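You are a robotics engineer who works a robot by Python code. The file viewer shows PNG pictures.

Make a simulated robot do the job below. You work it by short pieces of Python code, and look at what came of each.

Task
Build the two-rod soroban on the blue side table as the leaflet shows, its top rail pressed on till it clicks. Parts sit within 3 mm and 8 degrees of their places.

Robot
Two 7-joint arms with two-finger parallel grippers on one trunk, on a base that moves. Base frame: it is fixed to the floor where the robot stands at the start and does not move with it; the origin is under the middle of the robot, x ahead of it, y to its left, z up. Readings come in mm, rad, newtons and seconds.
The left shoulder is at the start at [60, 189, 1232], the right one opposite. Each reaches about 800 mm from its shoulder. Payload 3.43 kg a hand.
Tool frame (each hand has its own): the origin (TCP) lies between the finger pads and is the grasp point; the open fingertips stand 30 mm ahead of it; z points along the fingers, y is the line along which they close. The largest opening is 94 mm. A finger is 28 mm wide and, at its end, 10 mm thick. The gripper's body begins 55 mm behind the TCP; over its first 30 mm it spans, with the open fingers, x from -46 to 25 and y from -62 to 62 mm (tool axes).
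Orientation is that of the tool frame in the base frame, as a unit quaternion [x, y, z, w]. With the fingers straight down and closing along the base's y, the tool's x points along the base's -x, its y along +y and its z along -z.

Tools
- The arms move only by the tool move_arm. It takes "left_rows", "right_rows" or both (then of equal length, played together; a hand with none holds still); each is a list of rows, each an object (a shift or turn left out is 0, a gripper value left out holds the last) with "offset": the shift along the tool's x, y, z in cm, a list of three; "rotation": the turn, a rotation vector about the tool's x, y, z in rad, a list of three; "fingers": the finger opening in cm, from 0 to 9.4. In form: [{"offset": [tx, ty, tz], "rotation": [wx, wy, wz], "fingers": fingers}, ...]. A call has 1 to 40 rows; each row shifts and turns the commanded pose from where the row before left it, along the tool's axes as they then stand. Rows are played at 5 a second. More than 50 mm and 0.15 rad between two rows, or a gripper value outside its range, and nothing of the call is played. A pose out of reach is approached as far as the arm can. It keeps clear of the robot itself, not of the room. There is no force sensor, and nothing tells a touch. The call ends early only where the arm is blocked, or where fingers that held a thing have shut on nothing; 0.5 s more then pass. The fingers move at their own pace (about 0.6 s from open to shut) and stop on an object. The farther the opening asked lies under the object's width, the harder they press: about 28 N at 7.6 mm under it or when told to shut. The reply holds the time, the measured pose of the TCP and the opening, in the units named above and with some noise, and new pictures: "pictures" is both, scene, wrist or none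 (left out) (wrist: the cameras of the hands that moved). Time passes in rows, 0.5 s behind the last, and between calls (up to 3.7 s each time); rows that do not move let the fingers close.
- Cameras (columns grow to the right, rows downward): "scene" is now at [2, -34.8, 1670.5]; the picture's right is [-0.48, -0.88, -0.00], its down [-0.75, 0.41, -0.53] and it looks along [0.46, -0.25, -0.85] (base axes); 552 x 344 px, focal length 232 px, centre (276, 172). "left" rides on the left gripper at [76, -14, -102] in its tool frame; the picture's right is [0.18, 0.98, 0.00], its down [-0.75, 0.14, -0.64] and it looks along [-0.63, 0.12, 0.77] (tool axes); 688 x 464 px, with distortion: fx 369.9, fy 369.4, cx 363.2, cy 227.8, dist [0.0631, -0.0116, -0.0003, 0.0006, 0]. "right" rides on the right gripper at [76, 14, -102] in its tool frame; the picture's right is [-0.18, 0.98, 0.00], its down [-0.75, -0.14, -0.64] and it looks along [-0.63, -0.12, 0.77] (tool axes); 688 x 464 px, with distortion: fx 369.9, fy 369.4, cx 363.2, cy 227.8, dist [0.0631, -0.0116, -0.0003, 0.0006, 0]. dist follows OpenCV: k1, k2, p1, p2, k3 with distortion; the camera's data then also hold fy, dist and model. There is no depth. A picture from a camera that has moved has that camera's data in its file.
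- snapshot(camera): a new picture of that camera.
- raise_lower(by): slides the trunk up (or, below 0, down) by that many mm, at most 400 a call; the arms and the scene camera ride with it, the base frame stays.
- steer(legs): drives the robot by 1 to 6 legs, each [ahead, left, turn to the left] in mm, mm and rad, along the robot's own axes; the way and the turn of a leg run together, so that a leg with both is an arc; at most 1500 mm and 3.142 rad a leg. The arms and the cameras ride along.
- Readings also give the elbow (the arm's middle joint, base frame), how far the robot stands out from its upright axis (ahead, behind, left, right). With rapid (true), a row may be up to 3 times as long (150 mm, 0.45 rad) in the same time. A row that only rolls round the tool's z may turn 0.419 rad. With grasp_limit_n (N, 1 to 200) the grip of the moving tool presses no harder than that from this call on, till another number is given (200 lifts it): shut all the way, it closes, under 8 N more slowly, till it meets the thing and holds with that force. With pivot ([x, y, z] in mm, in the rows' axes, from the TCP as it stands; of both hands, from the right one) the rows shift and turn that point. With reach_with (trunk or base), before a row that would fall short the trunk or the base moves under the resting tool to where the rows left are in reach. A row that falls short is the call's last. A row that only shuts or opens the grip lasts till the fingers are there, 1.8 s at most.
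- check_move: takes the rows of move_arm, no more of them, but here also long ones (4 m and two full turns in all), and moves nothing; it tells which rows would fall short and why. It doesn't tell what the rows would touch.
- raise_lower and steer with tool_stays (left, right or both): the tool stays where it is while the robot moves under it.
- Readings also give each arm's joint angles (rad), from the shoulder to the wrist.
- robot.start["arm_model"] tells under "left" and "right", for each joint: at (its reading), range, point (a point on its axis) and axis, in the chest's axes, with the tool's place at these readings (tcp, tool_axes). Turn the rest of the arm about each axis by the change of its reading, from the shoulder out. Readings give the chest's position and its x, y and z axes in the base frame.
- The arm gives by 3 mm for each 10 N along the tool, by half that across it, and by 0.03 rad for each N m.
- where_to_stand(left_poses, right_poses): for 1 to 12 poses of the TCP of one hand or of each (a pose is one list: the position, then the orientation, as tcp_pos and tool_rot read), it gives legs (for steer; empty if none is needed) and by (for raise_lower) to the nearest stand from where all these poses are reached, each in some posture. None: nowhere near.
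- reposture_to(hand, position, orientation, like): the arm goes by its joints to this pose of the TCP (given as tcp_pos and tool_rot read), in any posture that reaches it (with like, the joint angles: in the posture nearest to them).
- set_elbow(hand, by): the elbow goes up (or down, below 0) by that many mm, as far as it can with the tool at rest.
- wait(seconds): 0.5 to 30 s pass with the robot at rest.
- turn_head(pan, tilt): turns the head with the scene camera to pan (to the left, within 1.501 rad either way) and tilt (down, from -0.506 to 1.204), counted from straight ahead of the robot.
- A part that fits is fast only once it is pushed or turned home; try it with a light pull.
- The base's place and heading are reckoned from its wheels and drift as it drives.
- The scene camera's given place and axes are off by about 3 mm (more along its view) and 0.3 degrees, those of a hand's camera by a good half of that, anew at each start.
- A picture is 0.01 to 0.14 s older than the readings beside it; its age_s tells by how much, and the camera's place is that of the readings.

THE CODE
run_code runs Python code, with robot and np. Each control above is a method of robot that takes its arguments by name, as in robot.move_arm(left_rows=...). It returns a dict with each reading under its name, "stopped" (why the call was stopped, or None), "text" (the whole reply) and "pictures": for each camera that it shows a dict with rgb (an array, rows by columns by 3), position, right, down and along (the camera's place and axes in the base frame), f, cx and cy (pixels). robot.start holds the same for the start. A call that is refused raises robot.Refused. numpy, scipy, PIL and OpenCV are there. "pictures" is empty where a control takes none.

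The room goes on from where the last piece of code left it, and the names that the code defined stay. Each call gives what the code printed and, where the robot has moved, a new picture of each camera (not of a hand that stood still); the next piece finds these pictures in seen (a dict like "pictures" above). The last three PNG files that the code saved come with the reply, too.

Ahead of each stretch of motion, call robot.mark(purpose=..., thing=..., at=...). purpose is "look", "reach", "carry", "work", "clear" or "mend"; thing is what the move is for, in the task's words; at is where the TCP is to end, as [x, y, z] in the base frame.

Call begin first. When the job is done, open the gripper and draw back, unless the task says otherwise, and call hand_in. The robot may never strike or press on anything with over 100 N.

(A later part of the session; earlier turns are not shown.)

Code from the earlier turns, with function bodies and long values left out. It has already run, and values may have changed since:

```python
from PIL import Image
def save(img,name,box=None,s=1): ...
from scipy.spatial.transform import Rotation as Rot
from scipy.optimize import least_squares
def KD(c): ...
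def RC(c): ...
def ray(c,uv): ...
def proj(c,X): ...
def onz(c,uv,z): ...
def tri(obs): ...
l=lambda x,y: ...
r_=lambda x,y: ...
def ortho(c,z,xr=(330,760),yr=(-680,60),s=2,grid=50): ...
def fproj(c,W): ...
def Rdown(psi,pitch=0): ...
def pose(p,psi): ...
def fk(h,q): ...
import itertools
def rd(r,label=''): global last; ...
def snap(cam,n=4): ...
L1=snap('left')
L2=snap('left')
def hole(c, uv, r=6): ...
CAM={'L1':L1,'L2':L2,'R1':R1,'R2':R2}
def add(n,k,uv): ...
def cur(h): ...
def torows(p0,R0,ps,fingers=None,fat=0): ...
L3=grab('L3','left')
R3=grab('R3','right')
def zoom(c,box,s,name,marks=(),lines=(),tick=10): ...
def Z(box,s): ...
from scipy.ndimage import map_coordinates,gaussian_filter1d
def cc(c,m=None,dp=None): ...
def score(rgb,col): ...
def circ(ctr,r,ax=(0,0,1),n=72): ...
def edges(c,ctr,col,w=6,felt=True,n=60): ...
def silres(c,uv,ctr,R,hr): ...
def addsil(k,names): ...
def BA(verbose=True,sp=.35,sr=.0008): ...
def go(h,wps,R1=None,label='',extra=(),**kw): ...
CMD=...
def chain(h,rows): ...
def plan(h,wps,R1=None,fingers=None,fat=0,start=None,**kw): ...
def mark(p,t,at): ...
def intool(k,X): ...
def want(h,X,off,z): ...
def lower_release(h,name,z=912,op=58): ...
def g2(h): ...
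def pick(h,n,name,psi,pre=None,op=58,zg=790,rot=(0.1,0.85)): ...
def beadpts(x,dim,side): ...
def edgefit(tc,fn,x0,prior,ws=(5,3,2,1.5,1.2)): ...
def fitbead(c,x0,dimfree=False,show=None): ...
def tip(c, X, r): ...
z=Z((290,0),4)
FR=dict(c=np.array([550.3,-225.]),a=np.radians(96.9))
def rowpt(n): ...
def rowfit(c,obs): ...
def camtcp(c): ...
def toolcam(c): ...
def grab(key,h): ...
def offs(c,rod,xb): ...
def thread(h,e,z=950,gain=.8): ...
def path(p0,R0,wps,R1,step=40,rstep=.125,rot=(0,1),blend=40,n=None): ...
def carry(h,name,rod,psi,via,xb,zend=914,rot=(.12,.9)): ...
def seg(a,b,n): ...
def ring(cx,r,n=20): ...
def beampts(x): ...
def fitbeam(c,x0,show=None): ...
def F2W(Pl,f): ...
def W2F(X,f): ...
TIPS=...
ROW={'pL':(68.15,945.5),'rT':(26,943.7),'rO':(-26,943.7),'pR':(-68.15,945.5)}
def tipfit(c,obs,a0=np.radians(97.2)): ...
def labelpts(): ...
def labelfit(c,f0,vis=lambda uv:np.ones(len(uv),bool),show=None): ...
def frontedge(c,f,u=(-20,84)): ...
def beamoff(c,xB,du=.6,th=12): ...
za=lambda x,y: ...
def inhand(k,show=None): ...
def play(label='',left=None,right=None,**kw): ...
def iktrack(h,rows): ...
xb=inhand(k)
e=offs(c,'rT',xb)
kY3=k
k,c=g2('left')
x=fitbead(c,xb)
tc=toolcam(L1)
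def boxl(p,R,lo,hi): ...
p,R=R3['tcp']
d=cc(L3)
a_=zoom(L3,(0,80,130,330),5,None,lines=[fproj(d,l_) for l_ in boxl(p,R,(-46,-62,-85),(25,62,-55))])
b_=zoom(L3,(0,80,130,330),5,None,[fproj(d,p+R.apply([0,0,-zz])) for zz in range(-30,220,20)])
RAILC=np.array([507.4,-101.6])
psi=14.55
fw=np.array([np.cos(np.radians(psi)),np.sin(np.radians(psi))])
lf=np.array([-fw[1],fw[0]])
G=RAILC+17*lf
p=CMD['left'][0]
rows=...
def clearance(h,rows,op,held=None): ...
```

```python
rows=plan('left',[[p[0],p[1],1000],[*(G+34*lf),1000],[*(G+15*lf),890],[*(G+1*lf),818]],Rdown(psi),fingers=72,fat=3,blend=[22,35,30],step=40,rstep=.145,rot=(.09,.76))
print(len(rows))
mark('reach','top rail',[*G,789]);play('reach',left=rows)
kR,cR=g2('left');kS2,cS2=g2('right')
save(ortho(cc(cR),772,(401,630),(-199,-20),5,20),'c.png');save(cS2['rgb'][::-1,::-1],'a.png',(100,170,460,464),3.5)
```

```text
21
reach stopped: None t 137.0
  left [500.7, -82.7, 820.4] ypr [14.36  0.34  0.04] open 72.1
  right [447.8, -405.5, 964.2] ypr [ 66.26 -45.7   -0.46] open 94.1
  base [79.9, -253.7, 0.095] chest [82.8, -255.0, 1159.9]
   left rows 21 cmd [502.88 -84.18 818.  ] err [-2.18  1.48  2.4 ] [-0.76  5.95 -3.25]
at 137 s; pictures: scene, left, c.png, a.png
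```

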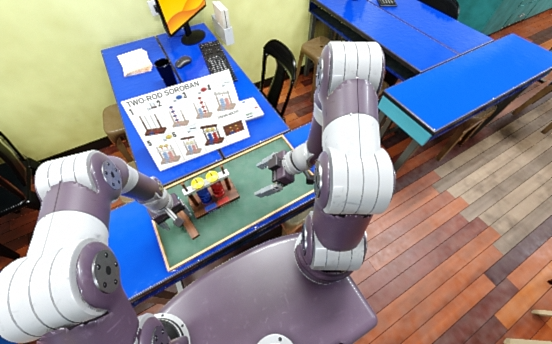

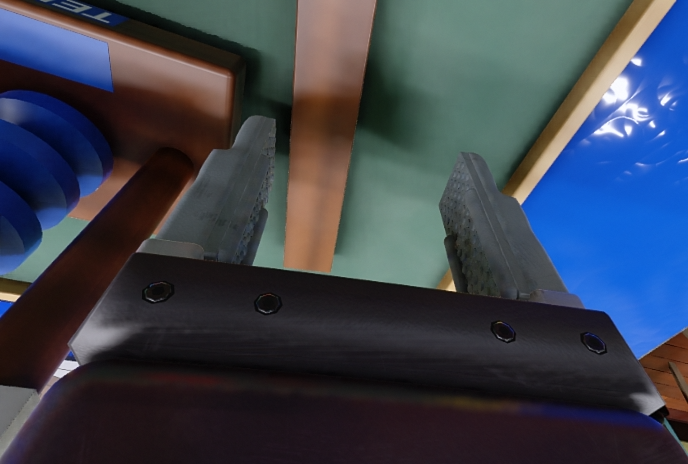

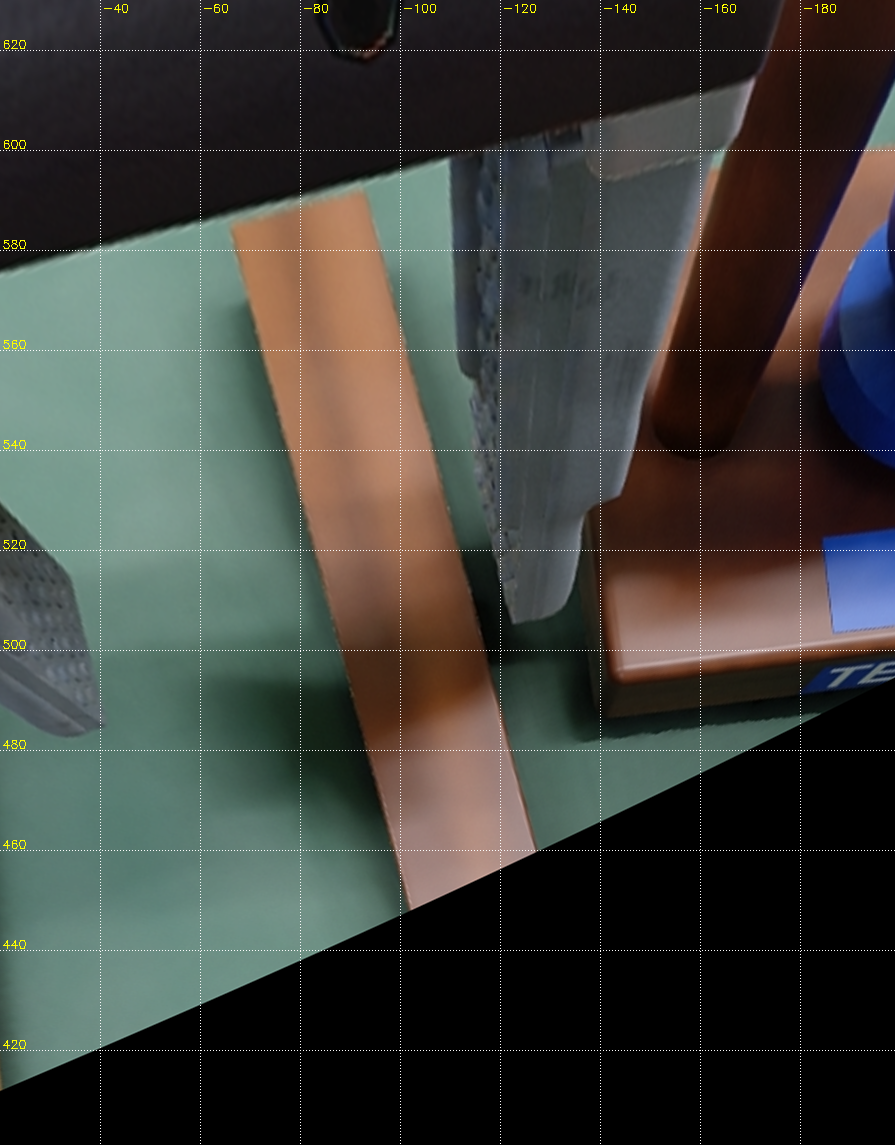

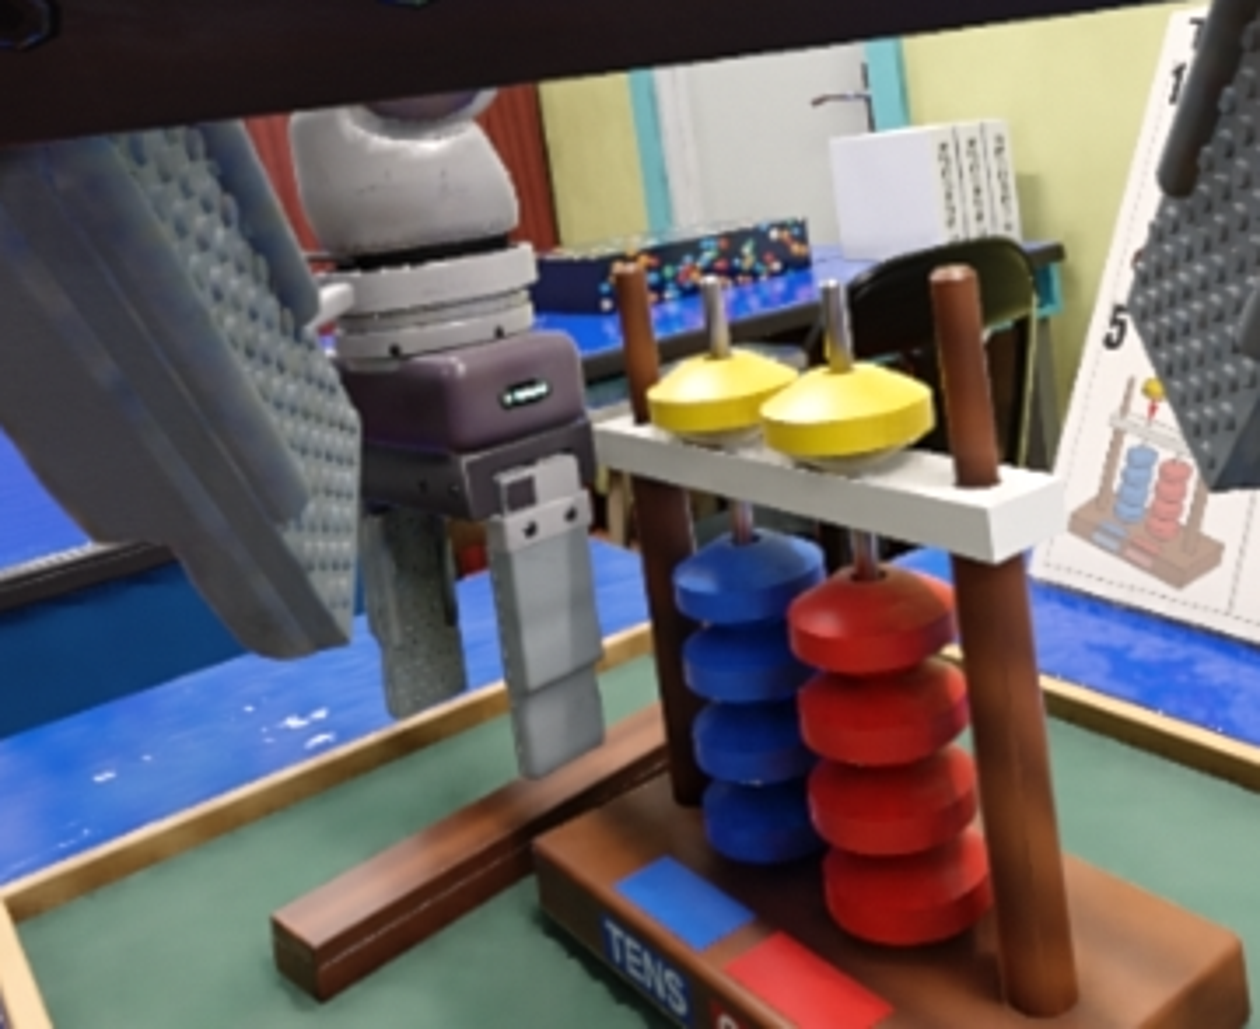

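```python
g=np.r_[CMD['left'][0][:2]+1.5*fw-2*lf,787]
play('down',left=plan('left',[[g[0],g[1],808],g],Rdown(14.9),n=3,blend=4))
k,c=g2('left');kR1=k
assert last['left_tcp_pos'][2]<792
play('close',left=[{'fingers':1.5}])
kR2,cR2=g2('left');kS3,cS3=g2('right')
save(ortho(cc(cR2),772,(401,630),(-199,-20),5,20),'c.png');zoom(cS3,(370,0,560,130),7,'a.png')
```

```text
down stopped: None t 138.0
  left [503.4, -84.2, 787.8] ypr [14.93  0.47 -0.05] open 72.1
  right [446.3, -405.8, 966.0] ypr [ 66.26 -45.7   -0.46] open 94.1
  base [79.9, -253.7, 0.095] chest [82.9, -254.9, 1159.9]
   left rows 3 cmd [504.83 -85.74 787.  ] err [-1.43  1.54  0.8 ] [-3.02  7.67  0.56]
close stopped: None t 138.8
  left [503.5, -84.4, 788.3] ypr [14.93  0.57  0.07] open 27.3
  right [446.4, -405.8, 965.9] ypr [ 66.21 -45.76  -0.33] open 94.1
  base [79.9, -253.7, 0.095] chest [83.0, -254.9, 1159.8]
   left rows 1 cmd [504.83 -85.74 787.  ] err [-1.33  1.34  1.3 ] [-1.3   9.91  0.56]
at 139 s; pictures: scene, left, c.png, a.png
```

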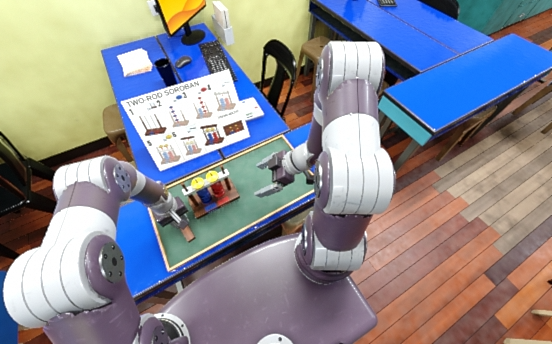

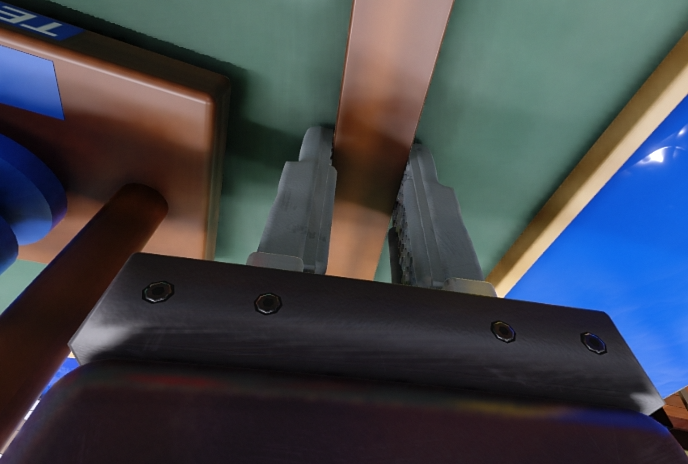

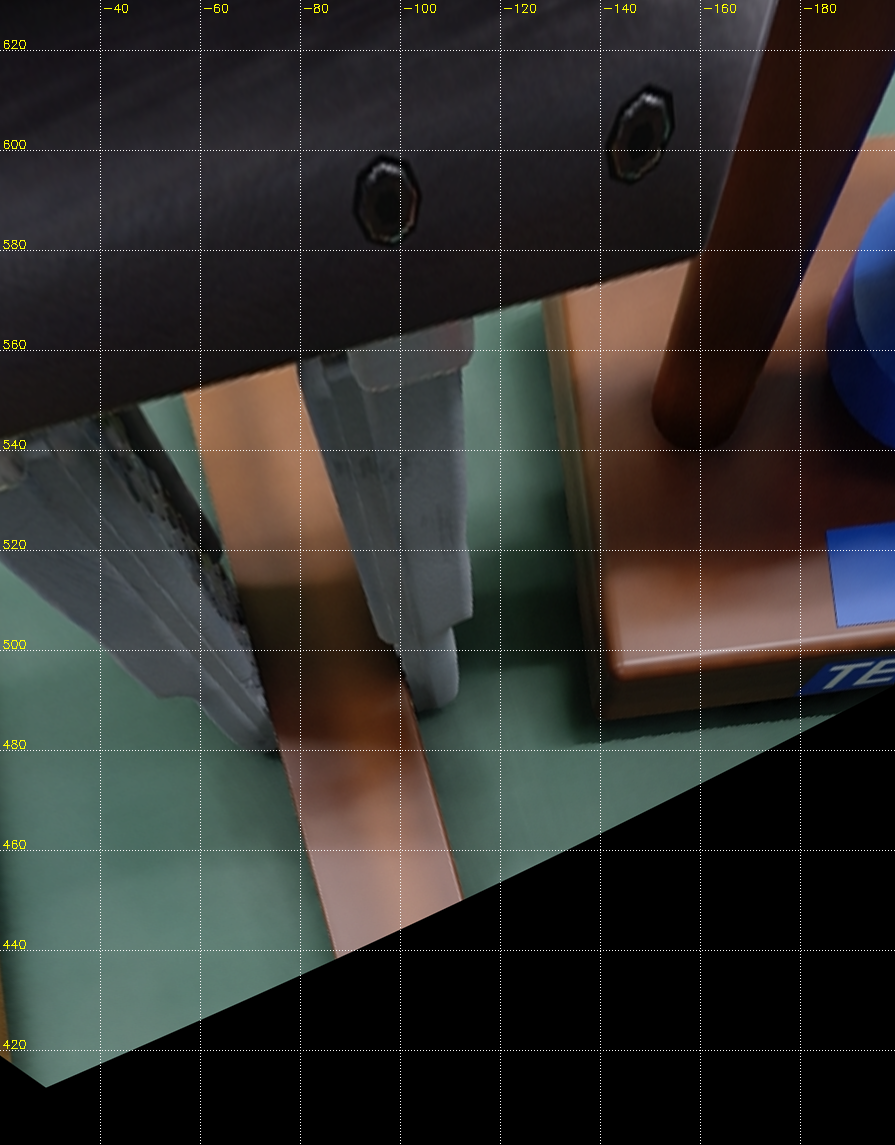

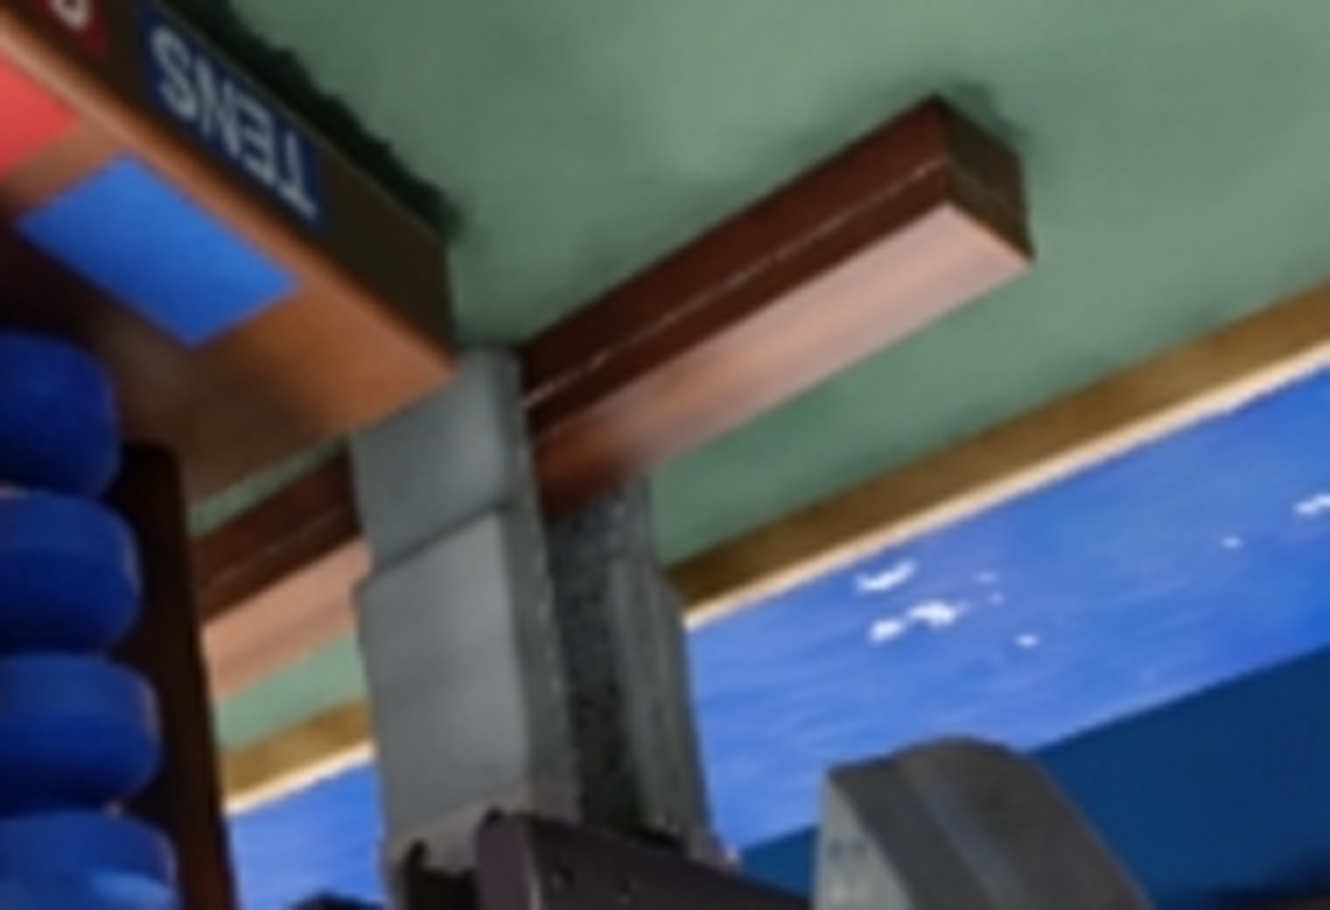

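```python
def railtop(x):
    Pm=np.concatenate([seg([20,14,0],[54,14,0],16),seg([20,-14,0],[54,-14,0],16),seg([-52,14,0],[-30,14,0],12)],1)
    return Pm@Rot.from_rotvec(x[3:6]).as_matrix().T+x[:3]
def fitrail(c,x0):
    x,E,e=edgefit(toolcam(c),railtop,x0,lambda x:np.r_[(x[0]-x0[0])/.1,(x[2]-x0[2])/2,[x[3]/.003]*4,(x[4]-x0[4])/.02])
    print('rail in tool',x[:3],np.degrees(x[3:]),len(E),e);return x
xR=fitrail(cR2,np.r_[.6,.4,16.5,0,0,0])
zz=Z((370,0),7);za=lambda x,y:(688-100-(x+.5)/3.5-.5,464-170-(y+.5)/3.5-.5)
fw=np.array([np.cos(np.radians(14.8)),np.sin(np.radians(14.8))]);lf=np.array([-fw[1],fw[0]])
for d,uvs,lab in[(cS3,[zz(947,203),zz(1033,260)],zz(296,287)),(cS2,[za(312,948),za(270,913)],za(615,886))]:
    X=onz(cc(d),uvs,771.5)[:,:2];Lb=onz(cc(d),lab,778.5)[:2];print(X@fw,X@lf,'label',Lb@fw,Lb@lf)
X=onz(cc(cS3),zz(947,203),771.5);print('bottom/seam z',[least_squares(lambda h:fproj(cc(cS3),np.r_[X[:2],h])-uv,[760.]).x for uv in(zz(936,95),zz(943,161))])
print('hand',cR2['tcp'][0][:2]@fw,'far end',np.array([588.2,-79.1])@fw)
FR['c']=np.array([549.0,-223.9]);FR['a']=np.radians(97.2)
Rr=Rdown(-82.8+.1)*Rot.from_rotvec(xR[3:6]).inv();p=CMD['left'][0]
w=np.r_[FR['c']-Rr.apply(xR[:3])[:2]+[1.2,-1.3],985]
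rows=plan('left',[[*(p[:2]+6*lf),850],[*(p[:2]+12*lf),1003],[w[0],w[1],1003],w],Rr,blend=[30,22,14],step=40,rstep=.145,rot=(.36,.95))
clearance('left',rows,28,((-85,-14,16),(85,14,34)));print(len(rows),robot.check_move(left_rows=rows)['text'])
```

```text
rail in tool [ 0.6   0.86 19.66] [ 0.   -1.76 -0.2 ] 44 0.09526729464539847
[382.36 381.76] [-221.78 -194.63] label 439.1902171362932 -301.39427050953856
[381.72 382.68] [-237.36 -208.75] label 439.56671767694513 -301.2493800724162
bottom/seam z [array([755.59]), array([765.32])]
hand 465.39824630756874 far end 548.479757724422
[505. -85. 795.] 15.0 11.7 4
[504. -84. 810.] 15.0 13.2 4
[504. -82. 829.] 15.0 14.9 4
[503. -80. 848.] 15.0 16.8 4
[503. -79. 867.] 15.0 28.5 4
[503. -79. 886.] 15.0 29.3 4
[503. -78. 905.] 15.0 32.6 4
[503. -77. 924.] 15.0 44.2 4
[502. -76. 943.] 7.0 48.1 1
[502. -76. 962.] -2.0 53.1 3
[502. -75. 981.] -10.0 55.2 8
[504. -80. 998.] -18.0 45.6 8
[ 509.  -98. 1003.] -27.0 29.3 8
[ 515. -116. 1003.] -35.0 21.2 8
[ 520. -134. 1003.] -43.0 21.3 8
[ 526. -152. 1003.] -52.0 21.7 8
[ 532. -170. 1003.] -60.0 21.7 8
[ 538. -188. 1003.] -68.0 21.2 8
[ 543. -206. 1003.] -76.0 19.6 8
[ 548. -221. 1001.] -83.0 17.9 8
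[ 549. -226.  993.] -83.0 9.8 8
[ 549. -227.  987.] -83.0 4.1 8
[ 549. -227.  985.] -83.0 1.8 8
23 every row is in reach
at 139 s; pictures: scene
```

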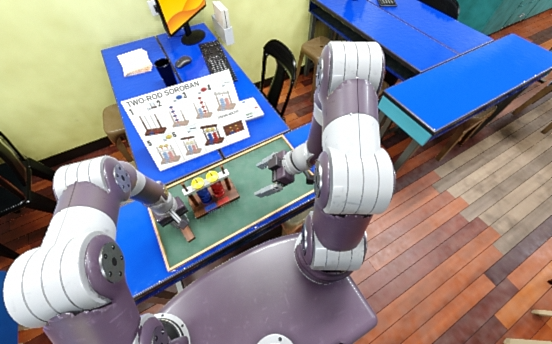

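```python
rv=(cR2['tcp'][1].inv()*Rdown(14.93)).as_rotvec();print(np.degrees(rv))
def railtop(x):
    Pm=np.concatenate([seg([20,x[6],0],[54,x[6],0],16),seg([20,-x[6],0],[54,-x[6],0],16),seg([-52,x[6],0],[-30,x[6],0],12)],1)
    return Pm@Rot.from_rotvec(x[3:6]).as_matrix().T+x[:3]
def fitrail(c,x0,zfree=False):
    x,E,e=edgefit(toolcam(c),railtop,x0,lambda x:np.r_[(x[0]-x0[0])/.1,[(x[6]-x0[6])/.005 if zfree else (x[2]-x0[2])/.02]*30,[(x[3]-x0[3])/.001]*20,[(x[4]-x0[4])/.0005]*20])
    print('rail in tool',x[:3],np.degrees(x[3:6]),x[6],len(E),e);return x
xR=fitrail(cR2,np.r_[.2,.4,16.6,0,rv[1],0,13.8])
Rr=Rdown(-82.8+.1)*Rot.from_rotvec(xR[3:6]).inv();p=CMD['left'][0]
w=np.r_[FR['c']-Rr.apply(xR[:3])[:2]+[1.,-1.],984]
rows=plan('left',[[*(p[:2]+6*lf),850],[*(p[:2]+12*lf),1003],[w[0],w[1],1003],w],Rr,blend=[30,22,14],step=40,rstep=.145,rot=(.3,.96))
clearance('left',rows,28,((-85,-14,16),(85,14,33)));t=robot.check_move(left_rows=rows)['text'];assert t.startswith('every')
```

```text
[ 0.02 -0.5  -0.13]
rail in tool [ 0.2   0.59 16.6 ] [-0.   -0.5  -0.46] 13.578727191882136 43 0.000739305725627401
[505. -85. 795.] 15.0 11.8 4
[504. -83. 812.] 15.0 13.4 4
[504. -82. 833.] 15.0 15.3 4
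[503. -80. 854.] 15.0 19.8 4
[503. -79. 876.] 15.0 28.9 4
[503. -78. 897.] 15.0 30.1 4
[503. -77. 918.] 8.0 38.1 4
[502. -77. 939.] -0.0 45.8 1
[502. -76. 960.] -8.0 51.8 8
[502. -75. 981.] -17.0 48.9 8
[ 504.  -82. 1000.] -25.0 38.9 8
[ 511. -102. 1003.] -33.0 25.2 8
[ 517. -122. 1003.] -41.0 22.8 8
[ 523. -142. 1003.] -50.0 22.8 8
[ 530. -162. 1003.] -58.0 23.0 8
[ 536. -183. 1003.] -66.0 23.1 8
[ 542. -203. 1003.] -74.0 22.3 8
[ 547. -219. 1002.] -81.0 21.1 8
[ 549. -225.  993.] -83.0 12.2 8
[ 549. -225.  987.] -83.0 5.9 8
[ 549. -225.  984.] -83.0 3.4 8
at 139 s; pictures: scene
```

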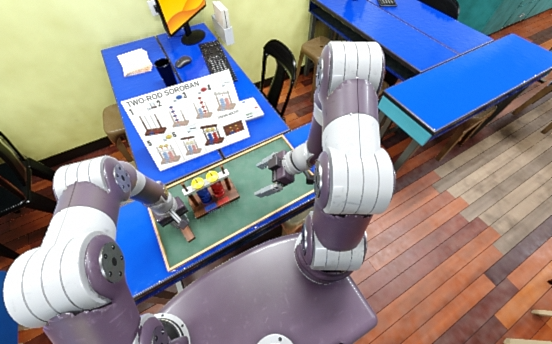

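```python
mark('carry','top rail',w);play('carry',left=rows)
k,c=g2('left');kS4,cS=g2('right');x=fitrail(c,xR,True)
print(labelfit(c,np.r_[FR['c'],FR['a']],show='b.png'),frontedge(c,np.r_[FR['c'],FR['a']],(-84,84)))
def sidepic(cS,c,name):
    p,R=c['tcp'];d=cc(cS);Rm=R*Rot.from_rotvec(xR[3:6])
    a_=zoom(cS,(270,150,450,270),7,None)
    b_=zoom(cS,(270,150,450,270),7,None,[fproj(d,rowpt(n)) for n in ROW],[fproj(d,l_) for l_ in boxl(p+R.apply(xR[:3]),Rm,(-83.1,-13.8,0),(83.1,13.8,16))])
    Image.fromarray(a_).save(name);Image.fromarray(b_).save('o'+name)
sidepic(cS,c,'a.png')
```

```text
carry stopped: None t 143.3
  left [547.5, -224.9, 986.0] ypr [-83.35   0.42  -0.22] open 27.3
  right [446.4, -406.2, 965.8] ypr [ 66.19 -45.91  -0.29] open 94.1
  base [79.9, -253.7, 0.095] chest [82.9, -255.4, 1159.9]
   left rows 21 cmd [ 549.46 -225.31  984.  ] err [-1.96  0.41  2.  ] [-1.79  3.61 -3.35]
rail in tool [ 0.2  -0.42 13.17] [-0.   -0.5   0.24] 13.578727192781546 43 0.0009836385001973924
(array([ 546.93, -224.82,    1.69]), 48, np.int64(68), np.float64(0.15103901052206836)) 95.87535008370034
at 143 s; pictures: scene, left, b.png, a.png, oa.png
```

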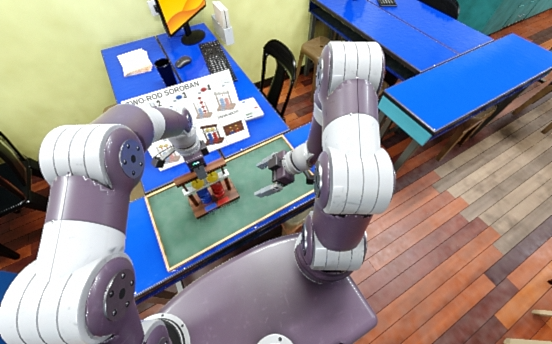

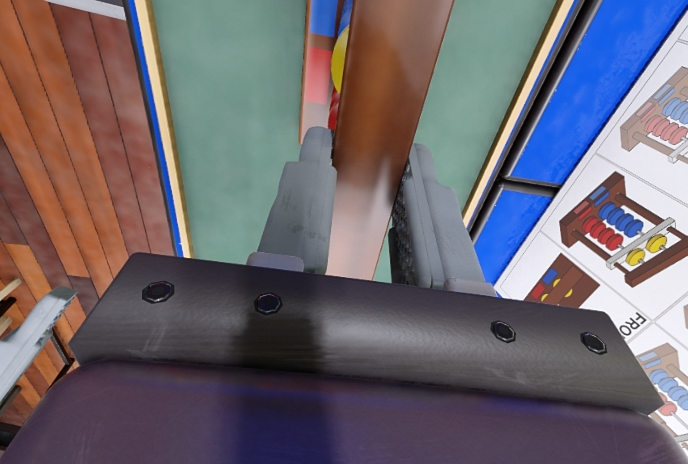

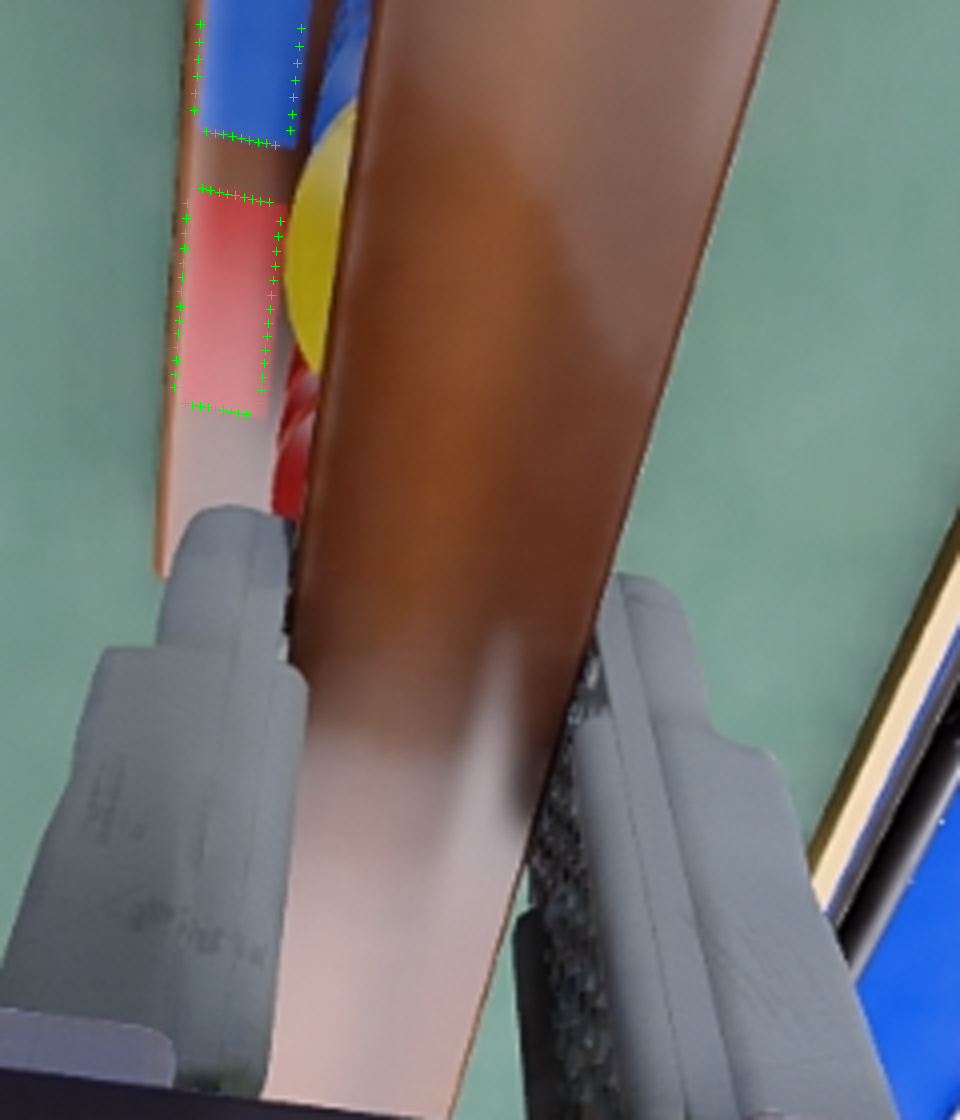

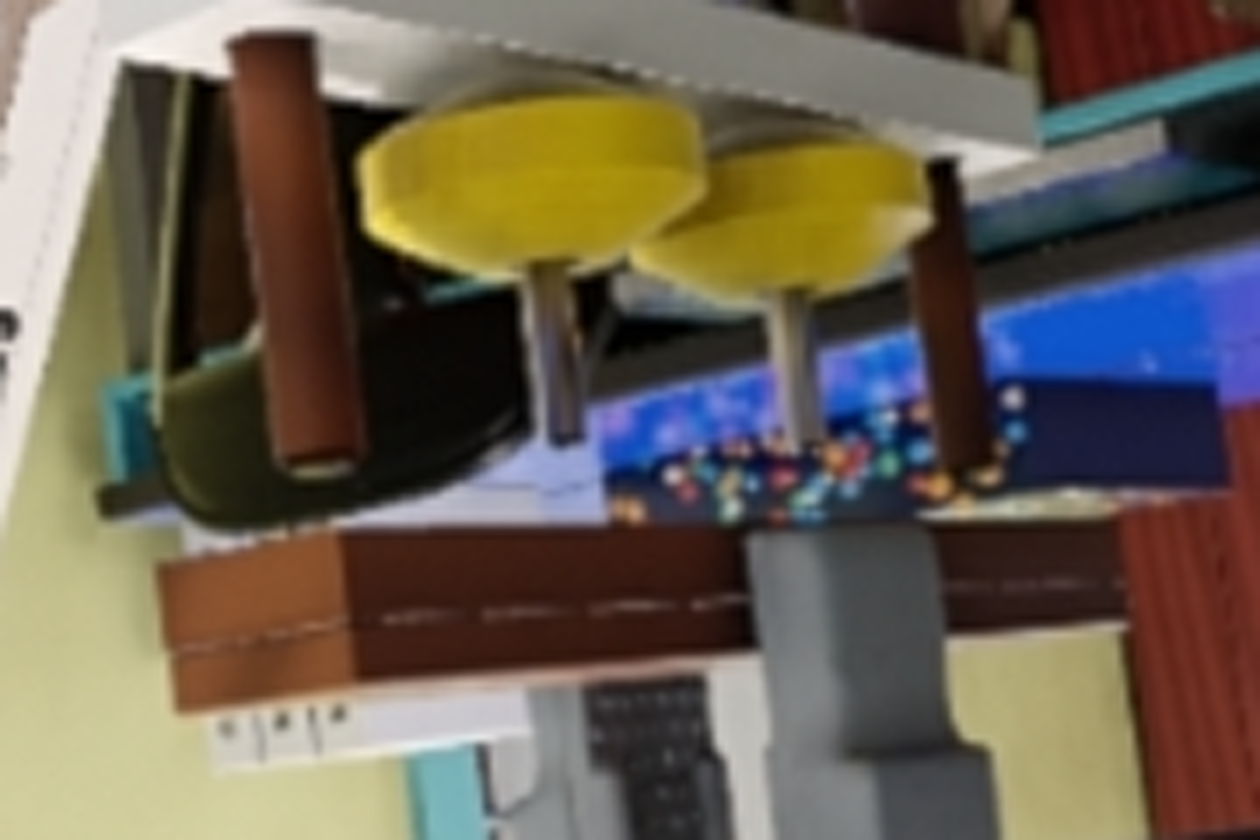

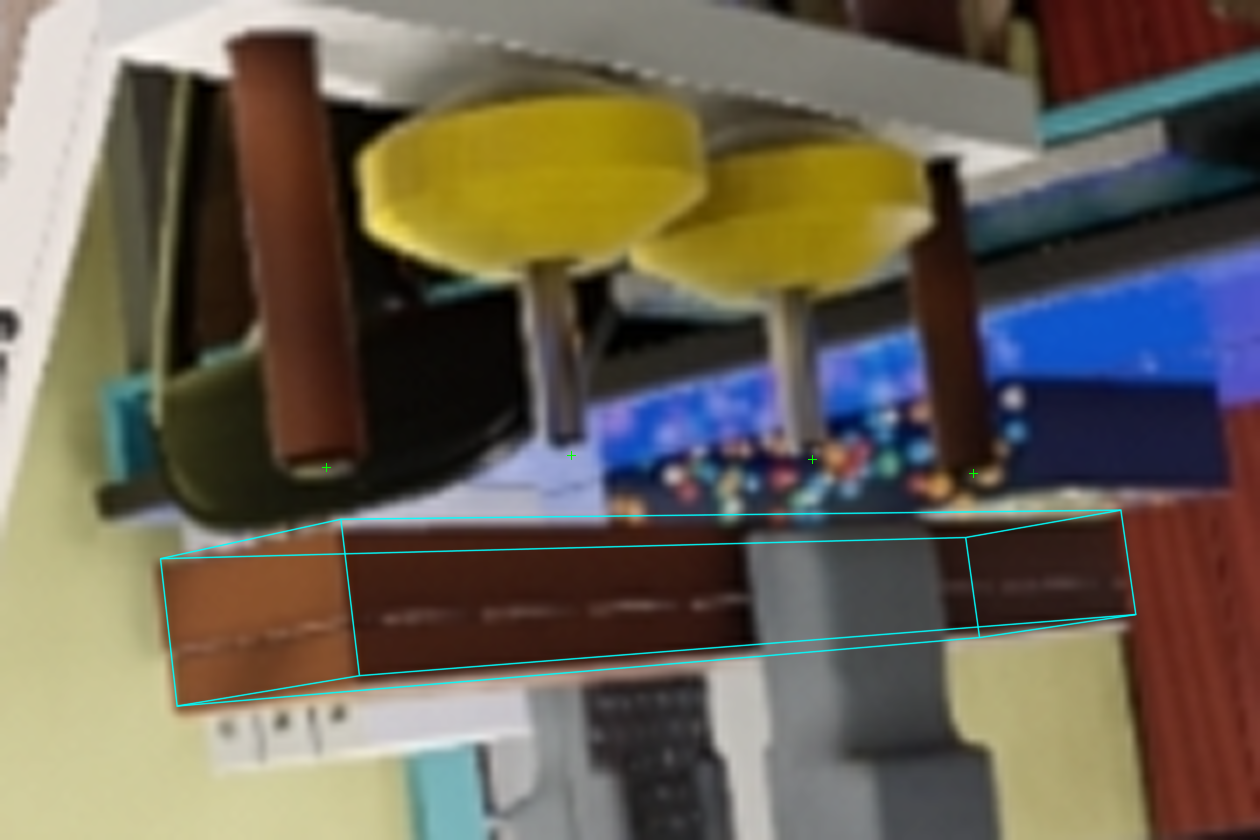

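```python
xR=fitrail(c,np.r_[.2,0,16.2,0,xR[4],0,14])
p,R=camtcp(c);Rm=R*Rot.from_rotvec(xR[3:6]);b=p+R.apply(xR[:3])+Rm.apply([0,0,16]);ax=Rm.apply([1,0,0])
print('rail',b,np.degrees(np.arctan2(ax[1],ax[0])),np.degrees(ax[2]))
def labctr(c,du,dv=0,a=97.2):
    f=labelfit(c,np.r_[FR['c'],FR['a']])[0];return (F2W([-10,-35,0],f)-F2W([-10+du,-35+dv,0],np.r_[0,0,np.radians(a)]))[:2],np.degrees(f[2])
for kk in('L40','L46',kY3):
    t=tipfit(CAM[kk],TIPS[kk]);l_=labctr(CAM[kk],0);print(kk,t[:2],np.degrees(t[2]),t[3],W2F(l_[0],t),l_[1])
print('frame by labels',labctr(c,-.8))
zs=Z((270,150),7);d=cc(cS)
f=least_squares(lambda x:np.r_[np.concatenate([fproj(d,F2W([ROW[n][0],0,ROW[n][1]+x[3]],x))-zs(*uv) for n,uv in dict(pR=(321,468),pL=(966,472),rO=(565,446),rT=(804,450)).items()])/.4,(x[:2]-FR['c'])/1,(x[2]-FR['a'])/.003],np.r_[FR['c'],FR['a'],0]).x
g=least_squares(lambda x:np.r_[np.concatenate([fproj(d,F2W([u,v,zz+x[3]+u*x[4]],x))-zs(*uv) for (u,v,zz),uv in[((-83.1,14,0),(158,567)),((-83.1,14,16),(176,713)),((-83.1,-14,0),(338,531)),((-83.1,-14,16),(356,684)),((83.1,-14,16),(1131,622)),((83.1,-14,0),(1117,520))]])/.4,(x[:2]-b[:2])/1,(x[2]-FR['a'])/.005],np.r_[b[:2],FR['a'],b[2],0]).x
print('side: frame',f,np.degrees(f[2]),'rail',g,np.degrees(g[[2,4]]),'across',(f-g)[:2]@[.85,-.53],'top across',(labctr(c,-.8)[0]-b[:2])@[.85,-.53])
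```

```text
rail in tool [ 0.2  -0.06 16.2 ] [-0.   -0.5   0.24] 13.917709546114414 44 0.0009337575326534564
rail [ 546.26 -224.29  954.07] 96.34079319632855 0.03246528893097973
L40 [ 549.19 -223.16] 97.22452668916675 0.8360769193556146 [-0.74  0.03] 97.05248028679752
L46 [ 548.55 -223.37] 97.3164019829967 1.2480658180045998 [-0.8  -1.65] 97.15136657103805
L66 [ 548.75 -223.97] 97.15440394437374 -0.9343640053880388 [-0.33 -1.99] 96.913314472182
frame by labels (array([ 546.71, -223.73]), np.float64(96.70098713520672))
Traceback (most recent call last):
  File "code67", line 13, in <module>
    print('side: frame',f,np.degrees(f[2]),'rail',g,np.degrees(g[[2,4]]),'across',(f-g)[:2]@[.85,-.53],'top across',(labctr(c,-.8)[0]-b[:2])@[.85,-.53])
                                                                                   ~^~
ValueError: operands could not be broadcast together with shapes (4,) (5,)
at 143 s; pictures: none, as the robot has not moved
```

```python
def frontv(c,f):
    Q=seg([-85,-47.5,777],[85,-47.5,777],80);d=cc(c)
    uv=fproj(d,F2W(Q,f));T=uv[1]-uv[0];N=np.c_[T[:,1],-T[:,0]];N/=np.linalg.norm(N,axis=1)[:,None]
    S=c['rgb'][...,0].astype(float)-c['rgb'][...,1];kk=np.arange(-4,4.01,.05);E=[]
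    for a,n in zip(uv[0],N):
        if not 3<a[1]<118: continue
        n=n*np.sign(n[0]);pp=a+kk[:,None]*n;v=map_coordinates(S,[pp[:,1],pp[:,0]],order=1);E.append(pp[np.argmax(v>3)])
    U=W2F(onz(d,np.array(E),777),f);pf=np.polyfit(U[:,0],U[:,1],1);return np.polyval(pf,-15).round(2),np.degrees(pf[0]).round(2)
for kk in('L40','L46',kY3): t=tipfit(CAM[kk],TIPS[kk]);print(kk,frontv(CAM[kk],t))
print('now',frontv(c,np.r_[548,-223.6,FR['a']]))
print('side: frame',f,np.degrees(f[2]),'rail',g,np.degrees(g[[2,4]]),'across',(f[:2]-g[:2])@[.85,-.53],'top across',(np.array([548,-223.6])-b[:2])@[.85,-.53])
```

```text
L40 (np.float64(-48.39), np.float64(-0.02))
L46 (np.float64(-48.4), np.float64(-0.01))
L66 (np.float64(-48.68), np.float64(-0.01))
now (np.float64(-48.07), np.float64(0.02))
side: frame [ 549.81 -223.9     1.7    -0.72] 97.13558832601503 rail [ 547.79 -223.8     1.69  954.77    0.  ] [97.    0.18] across 1.7698517329449173 top across 1.1141005087812113
at 143 s; pictures: none, as the robot has not moved
```

```python
def railoff(c):
    p,R=camtcp(c);Rm=R*Rot.from_rotvec(xR[3:6]);b=p+R.apply(xR[:3])+Rm.apply([0,0,16]);ax=Rm.apply([1,0,0])
    f=np.r_[labctr(c,-.65)[0],FR['a']];v,da=frontv(c,f);f[:2]=F2W([0,v+48.45,0],f)[:2]
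    print('rail',b,'yaw',np.degrees(np.arctan2(ax[1],ax[0])).round(2),'slope',np.degrees(ax[2]).round(2),'frame',f[:2],da,'off',f[:2]-b[:2]);return f[:2]-b[:2]
p,R=CMD['left']
play('align',left=plan('left',[[p[0]+1.9,p[1]+.3,979.5]],Rot.from_euler('z',.6,degrees=True)*R,n=2))
k,c=g2('left');e=railoff(c);kS5,cS=g2('right');sidepic(cS,c,'a.png')
```

```text
align stopped: None t 144.0
  left [550.7, -223.7, 980.4] ypr [-82.87   0.42  -0.22] open 27.3
  right [446.6, -406.3, 965.7] ypr [ 66.19 -45.91  -0.29] open 94.1
  base [79.9, -253.7, 0.095] chest [83.0, -255.5, 1159.8]
   left rows 2 cmd [ 551.36 -225.01  979.5 ] err [-0.66  1.31  0.9 ] [-1.81  3.56 -5.36]
rail [ 549.88 -224.11  949.1 ] yaw 96.83 slope -0.0 frame [ 550.25 -224.1 ] 0.06 off [0.37 0.  ]
at 144 s; pictures: scene, left, a.png, oa.png
```

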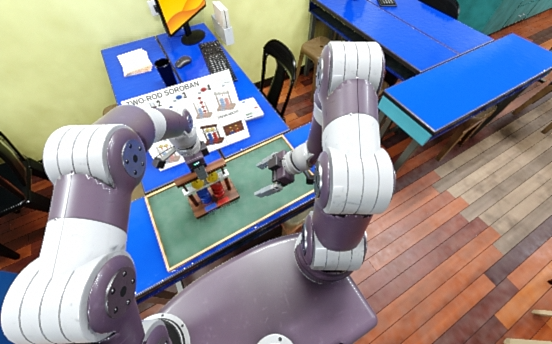

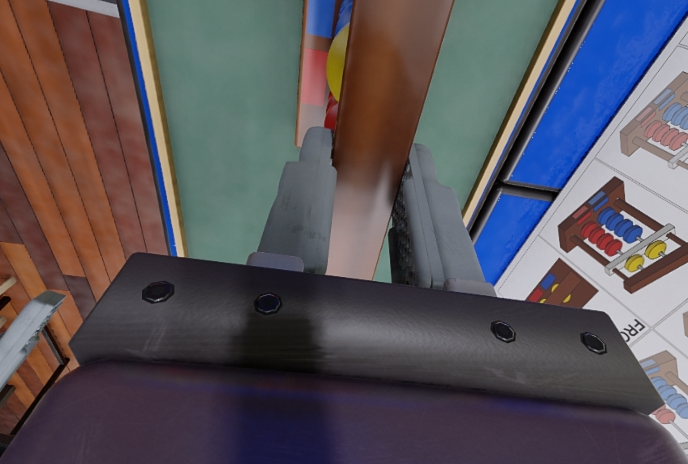

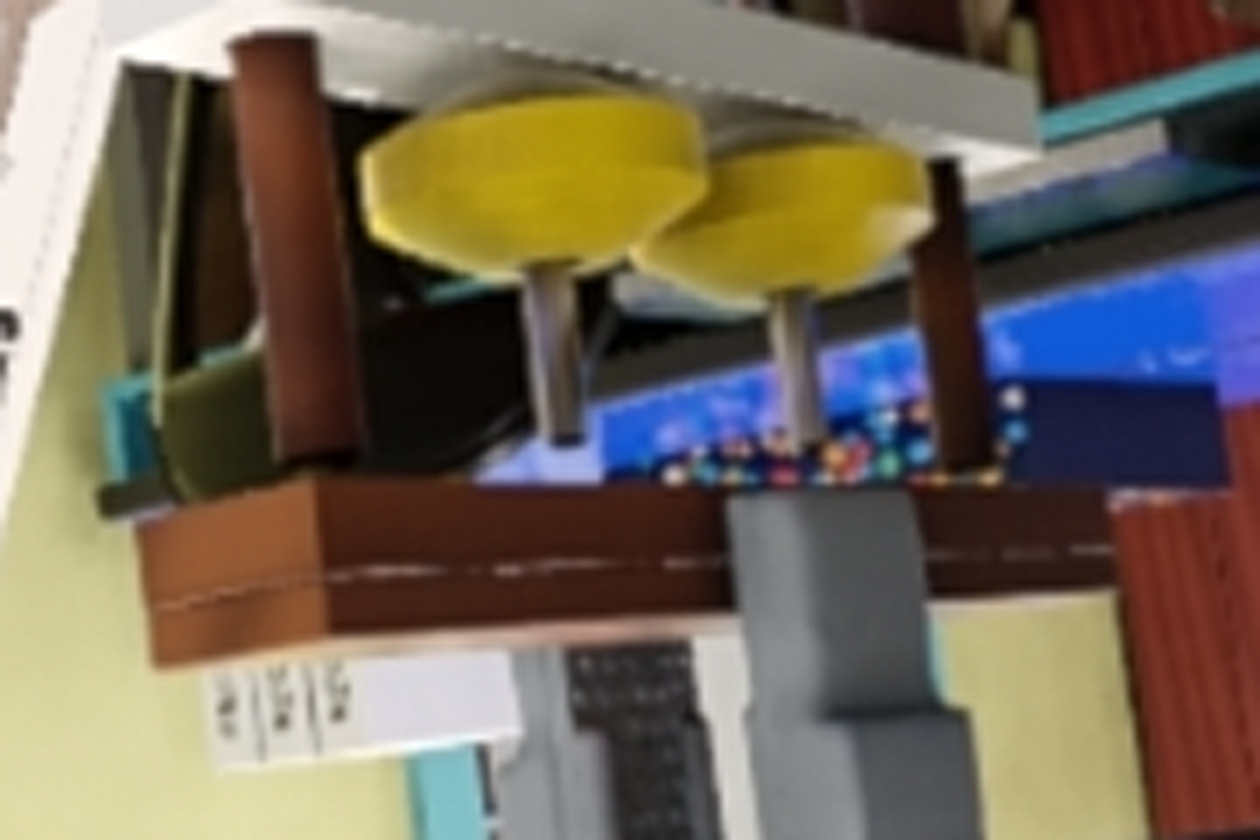

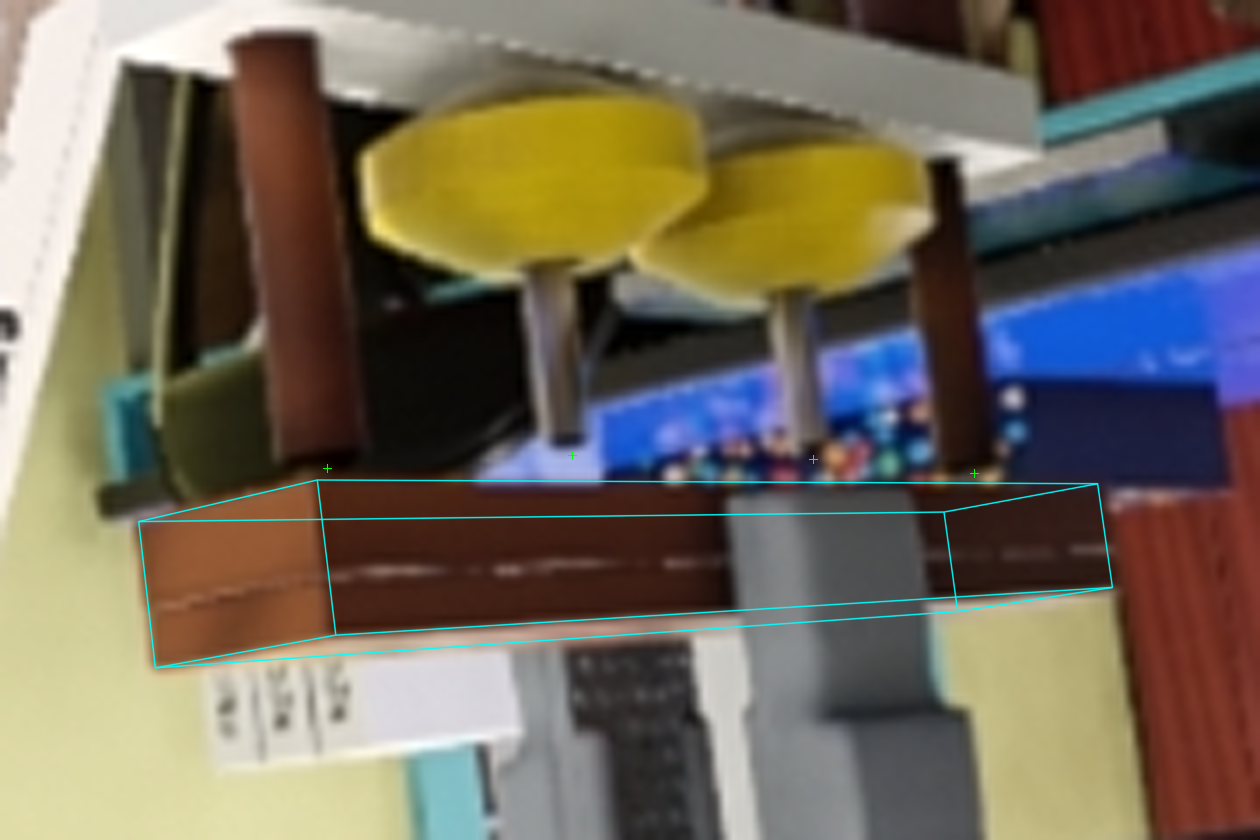

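```python
p,R=CMD['left'];mark('work','top rail',[p[0],p[1],964])
play('seat',left=plan('left',[[p[0]+.1,p[1],964]],Rot.from_euler('z',.15,degrees=True)*R,n=4))
k,c=g2('left');e=railoff(c);fitrail(c,xR,True);kS6,cS=g2('right');sidepic(cS,c,'a.png')
```

```text
seat stopped: None t 145.1
  left [549.2, -223.9, 968.6] ypr [-82.46   0.49   0.03] open 27.3
  right [446.3, -406.8, 965.0] ypr [ 66.23 -46.    -0.37] open 94.1
  base [79.9, -253.7, 0.095] chest [81.2, -254.4, 1160.0]
   left rows 4 cmd [ 551.46 -225.01  964.  ] err [-2.26  1.11  4.6 ] [-0.11 -0.61 -0.85]
rail [ 549.03 -223.92  936.75] yaw 97.33 slope 0.03 frame [ 549.58 -223.87] 0.05 off [0.55 0.05]
rail in tool [ 0.2  -0.03 16.32] [-0.   -0.5   0.36] 13.917709544730695 44 0.000924780450132362
at 145 s; pictures: scene, left, a.png, oa.png
```

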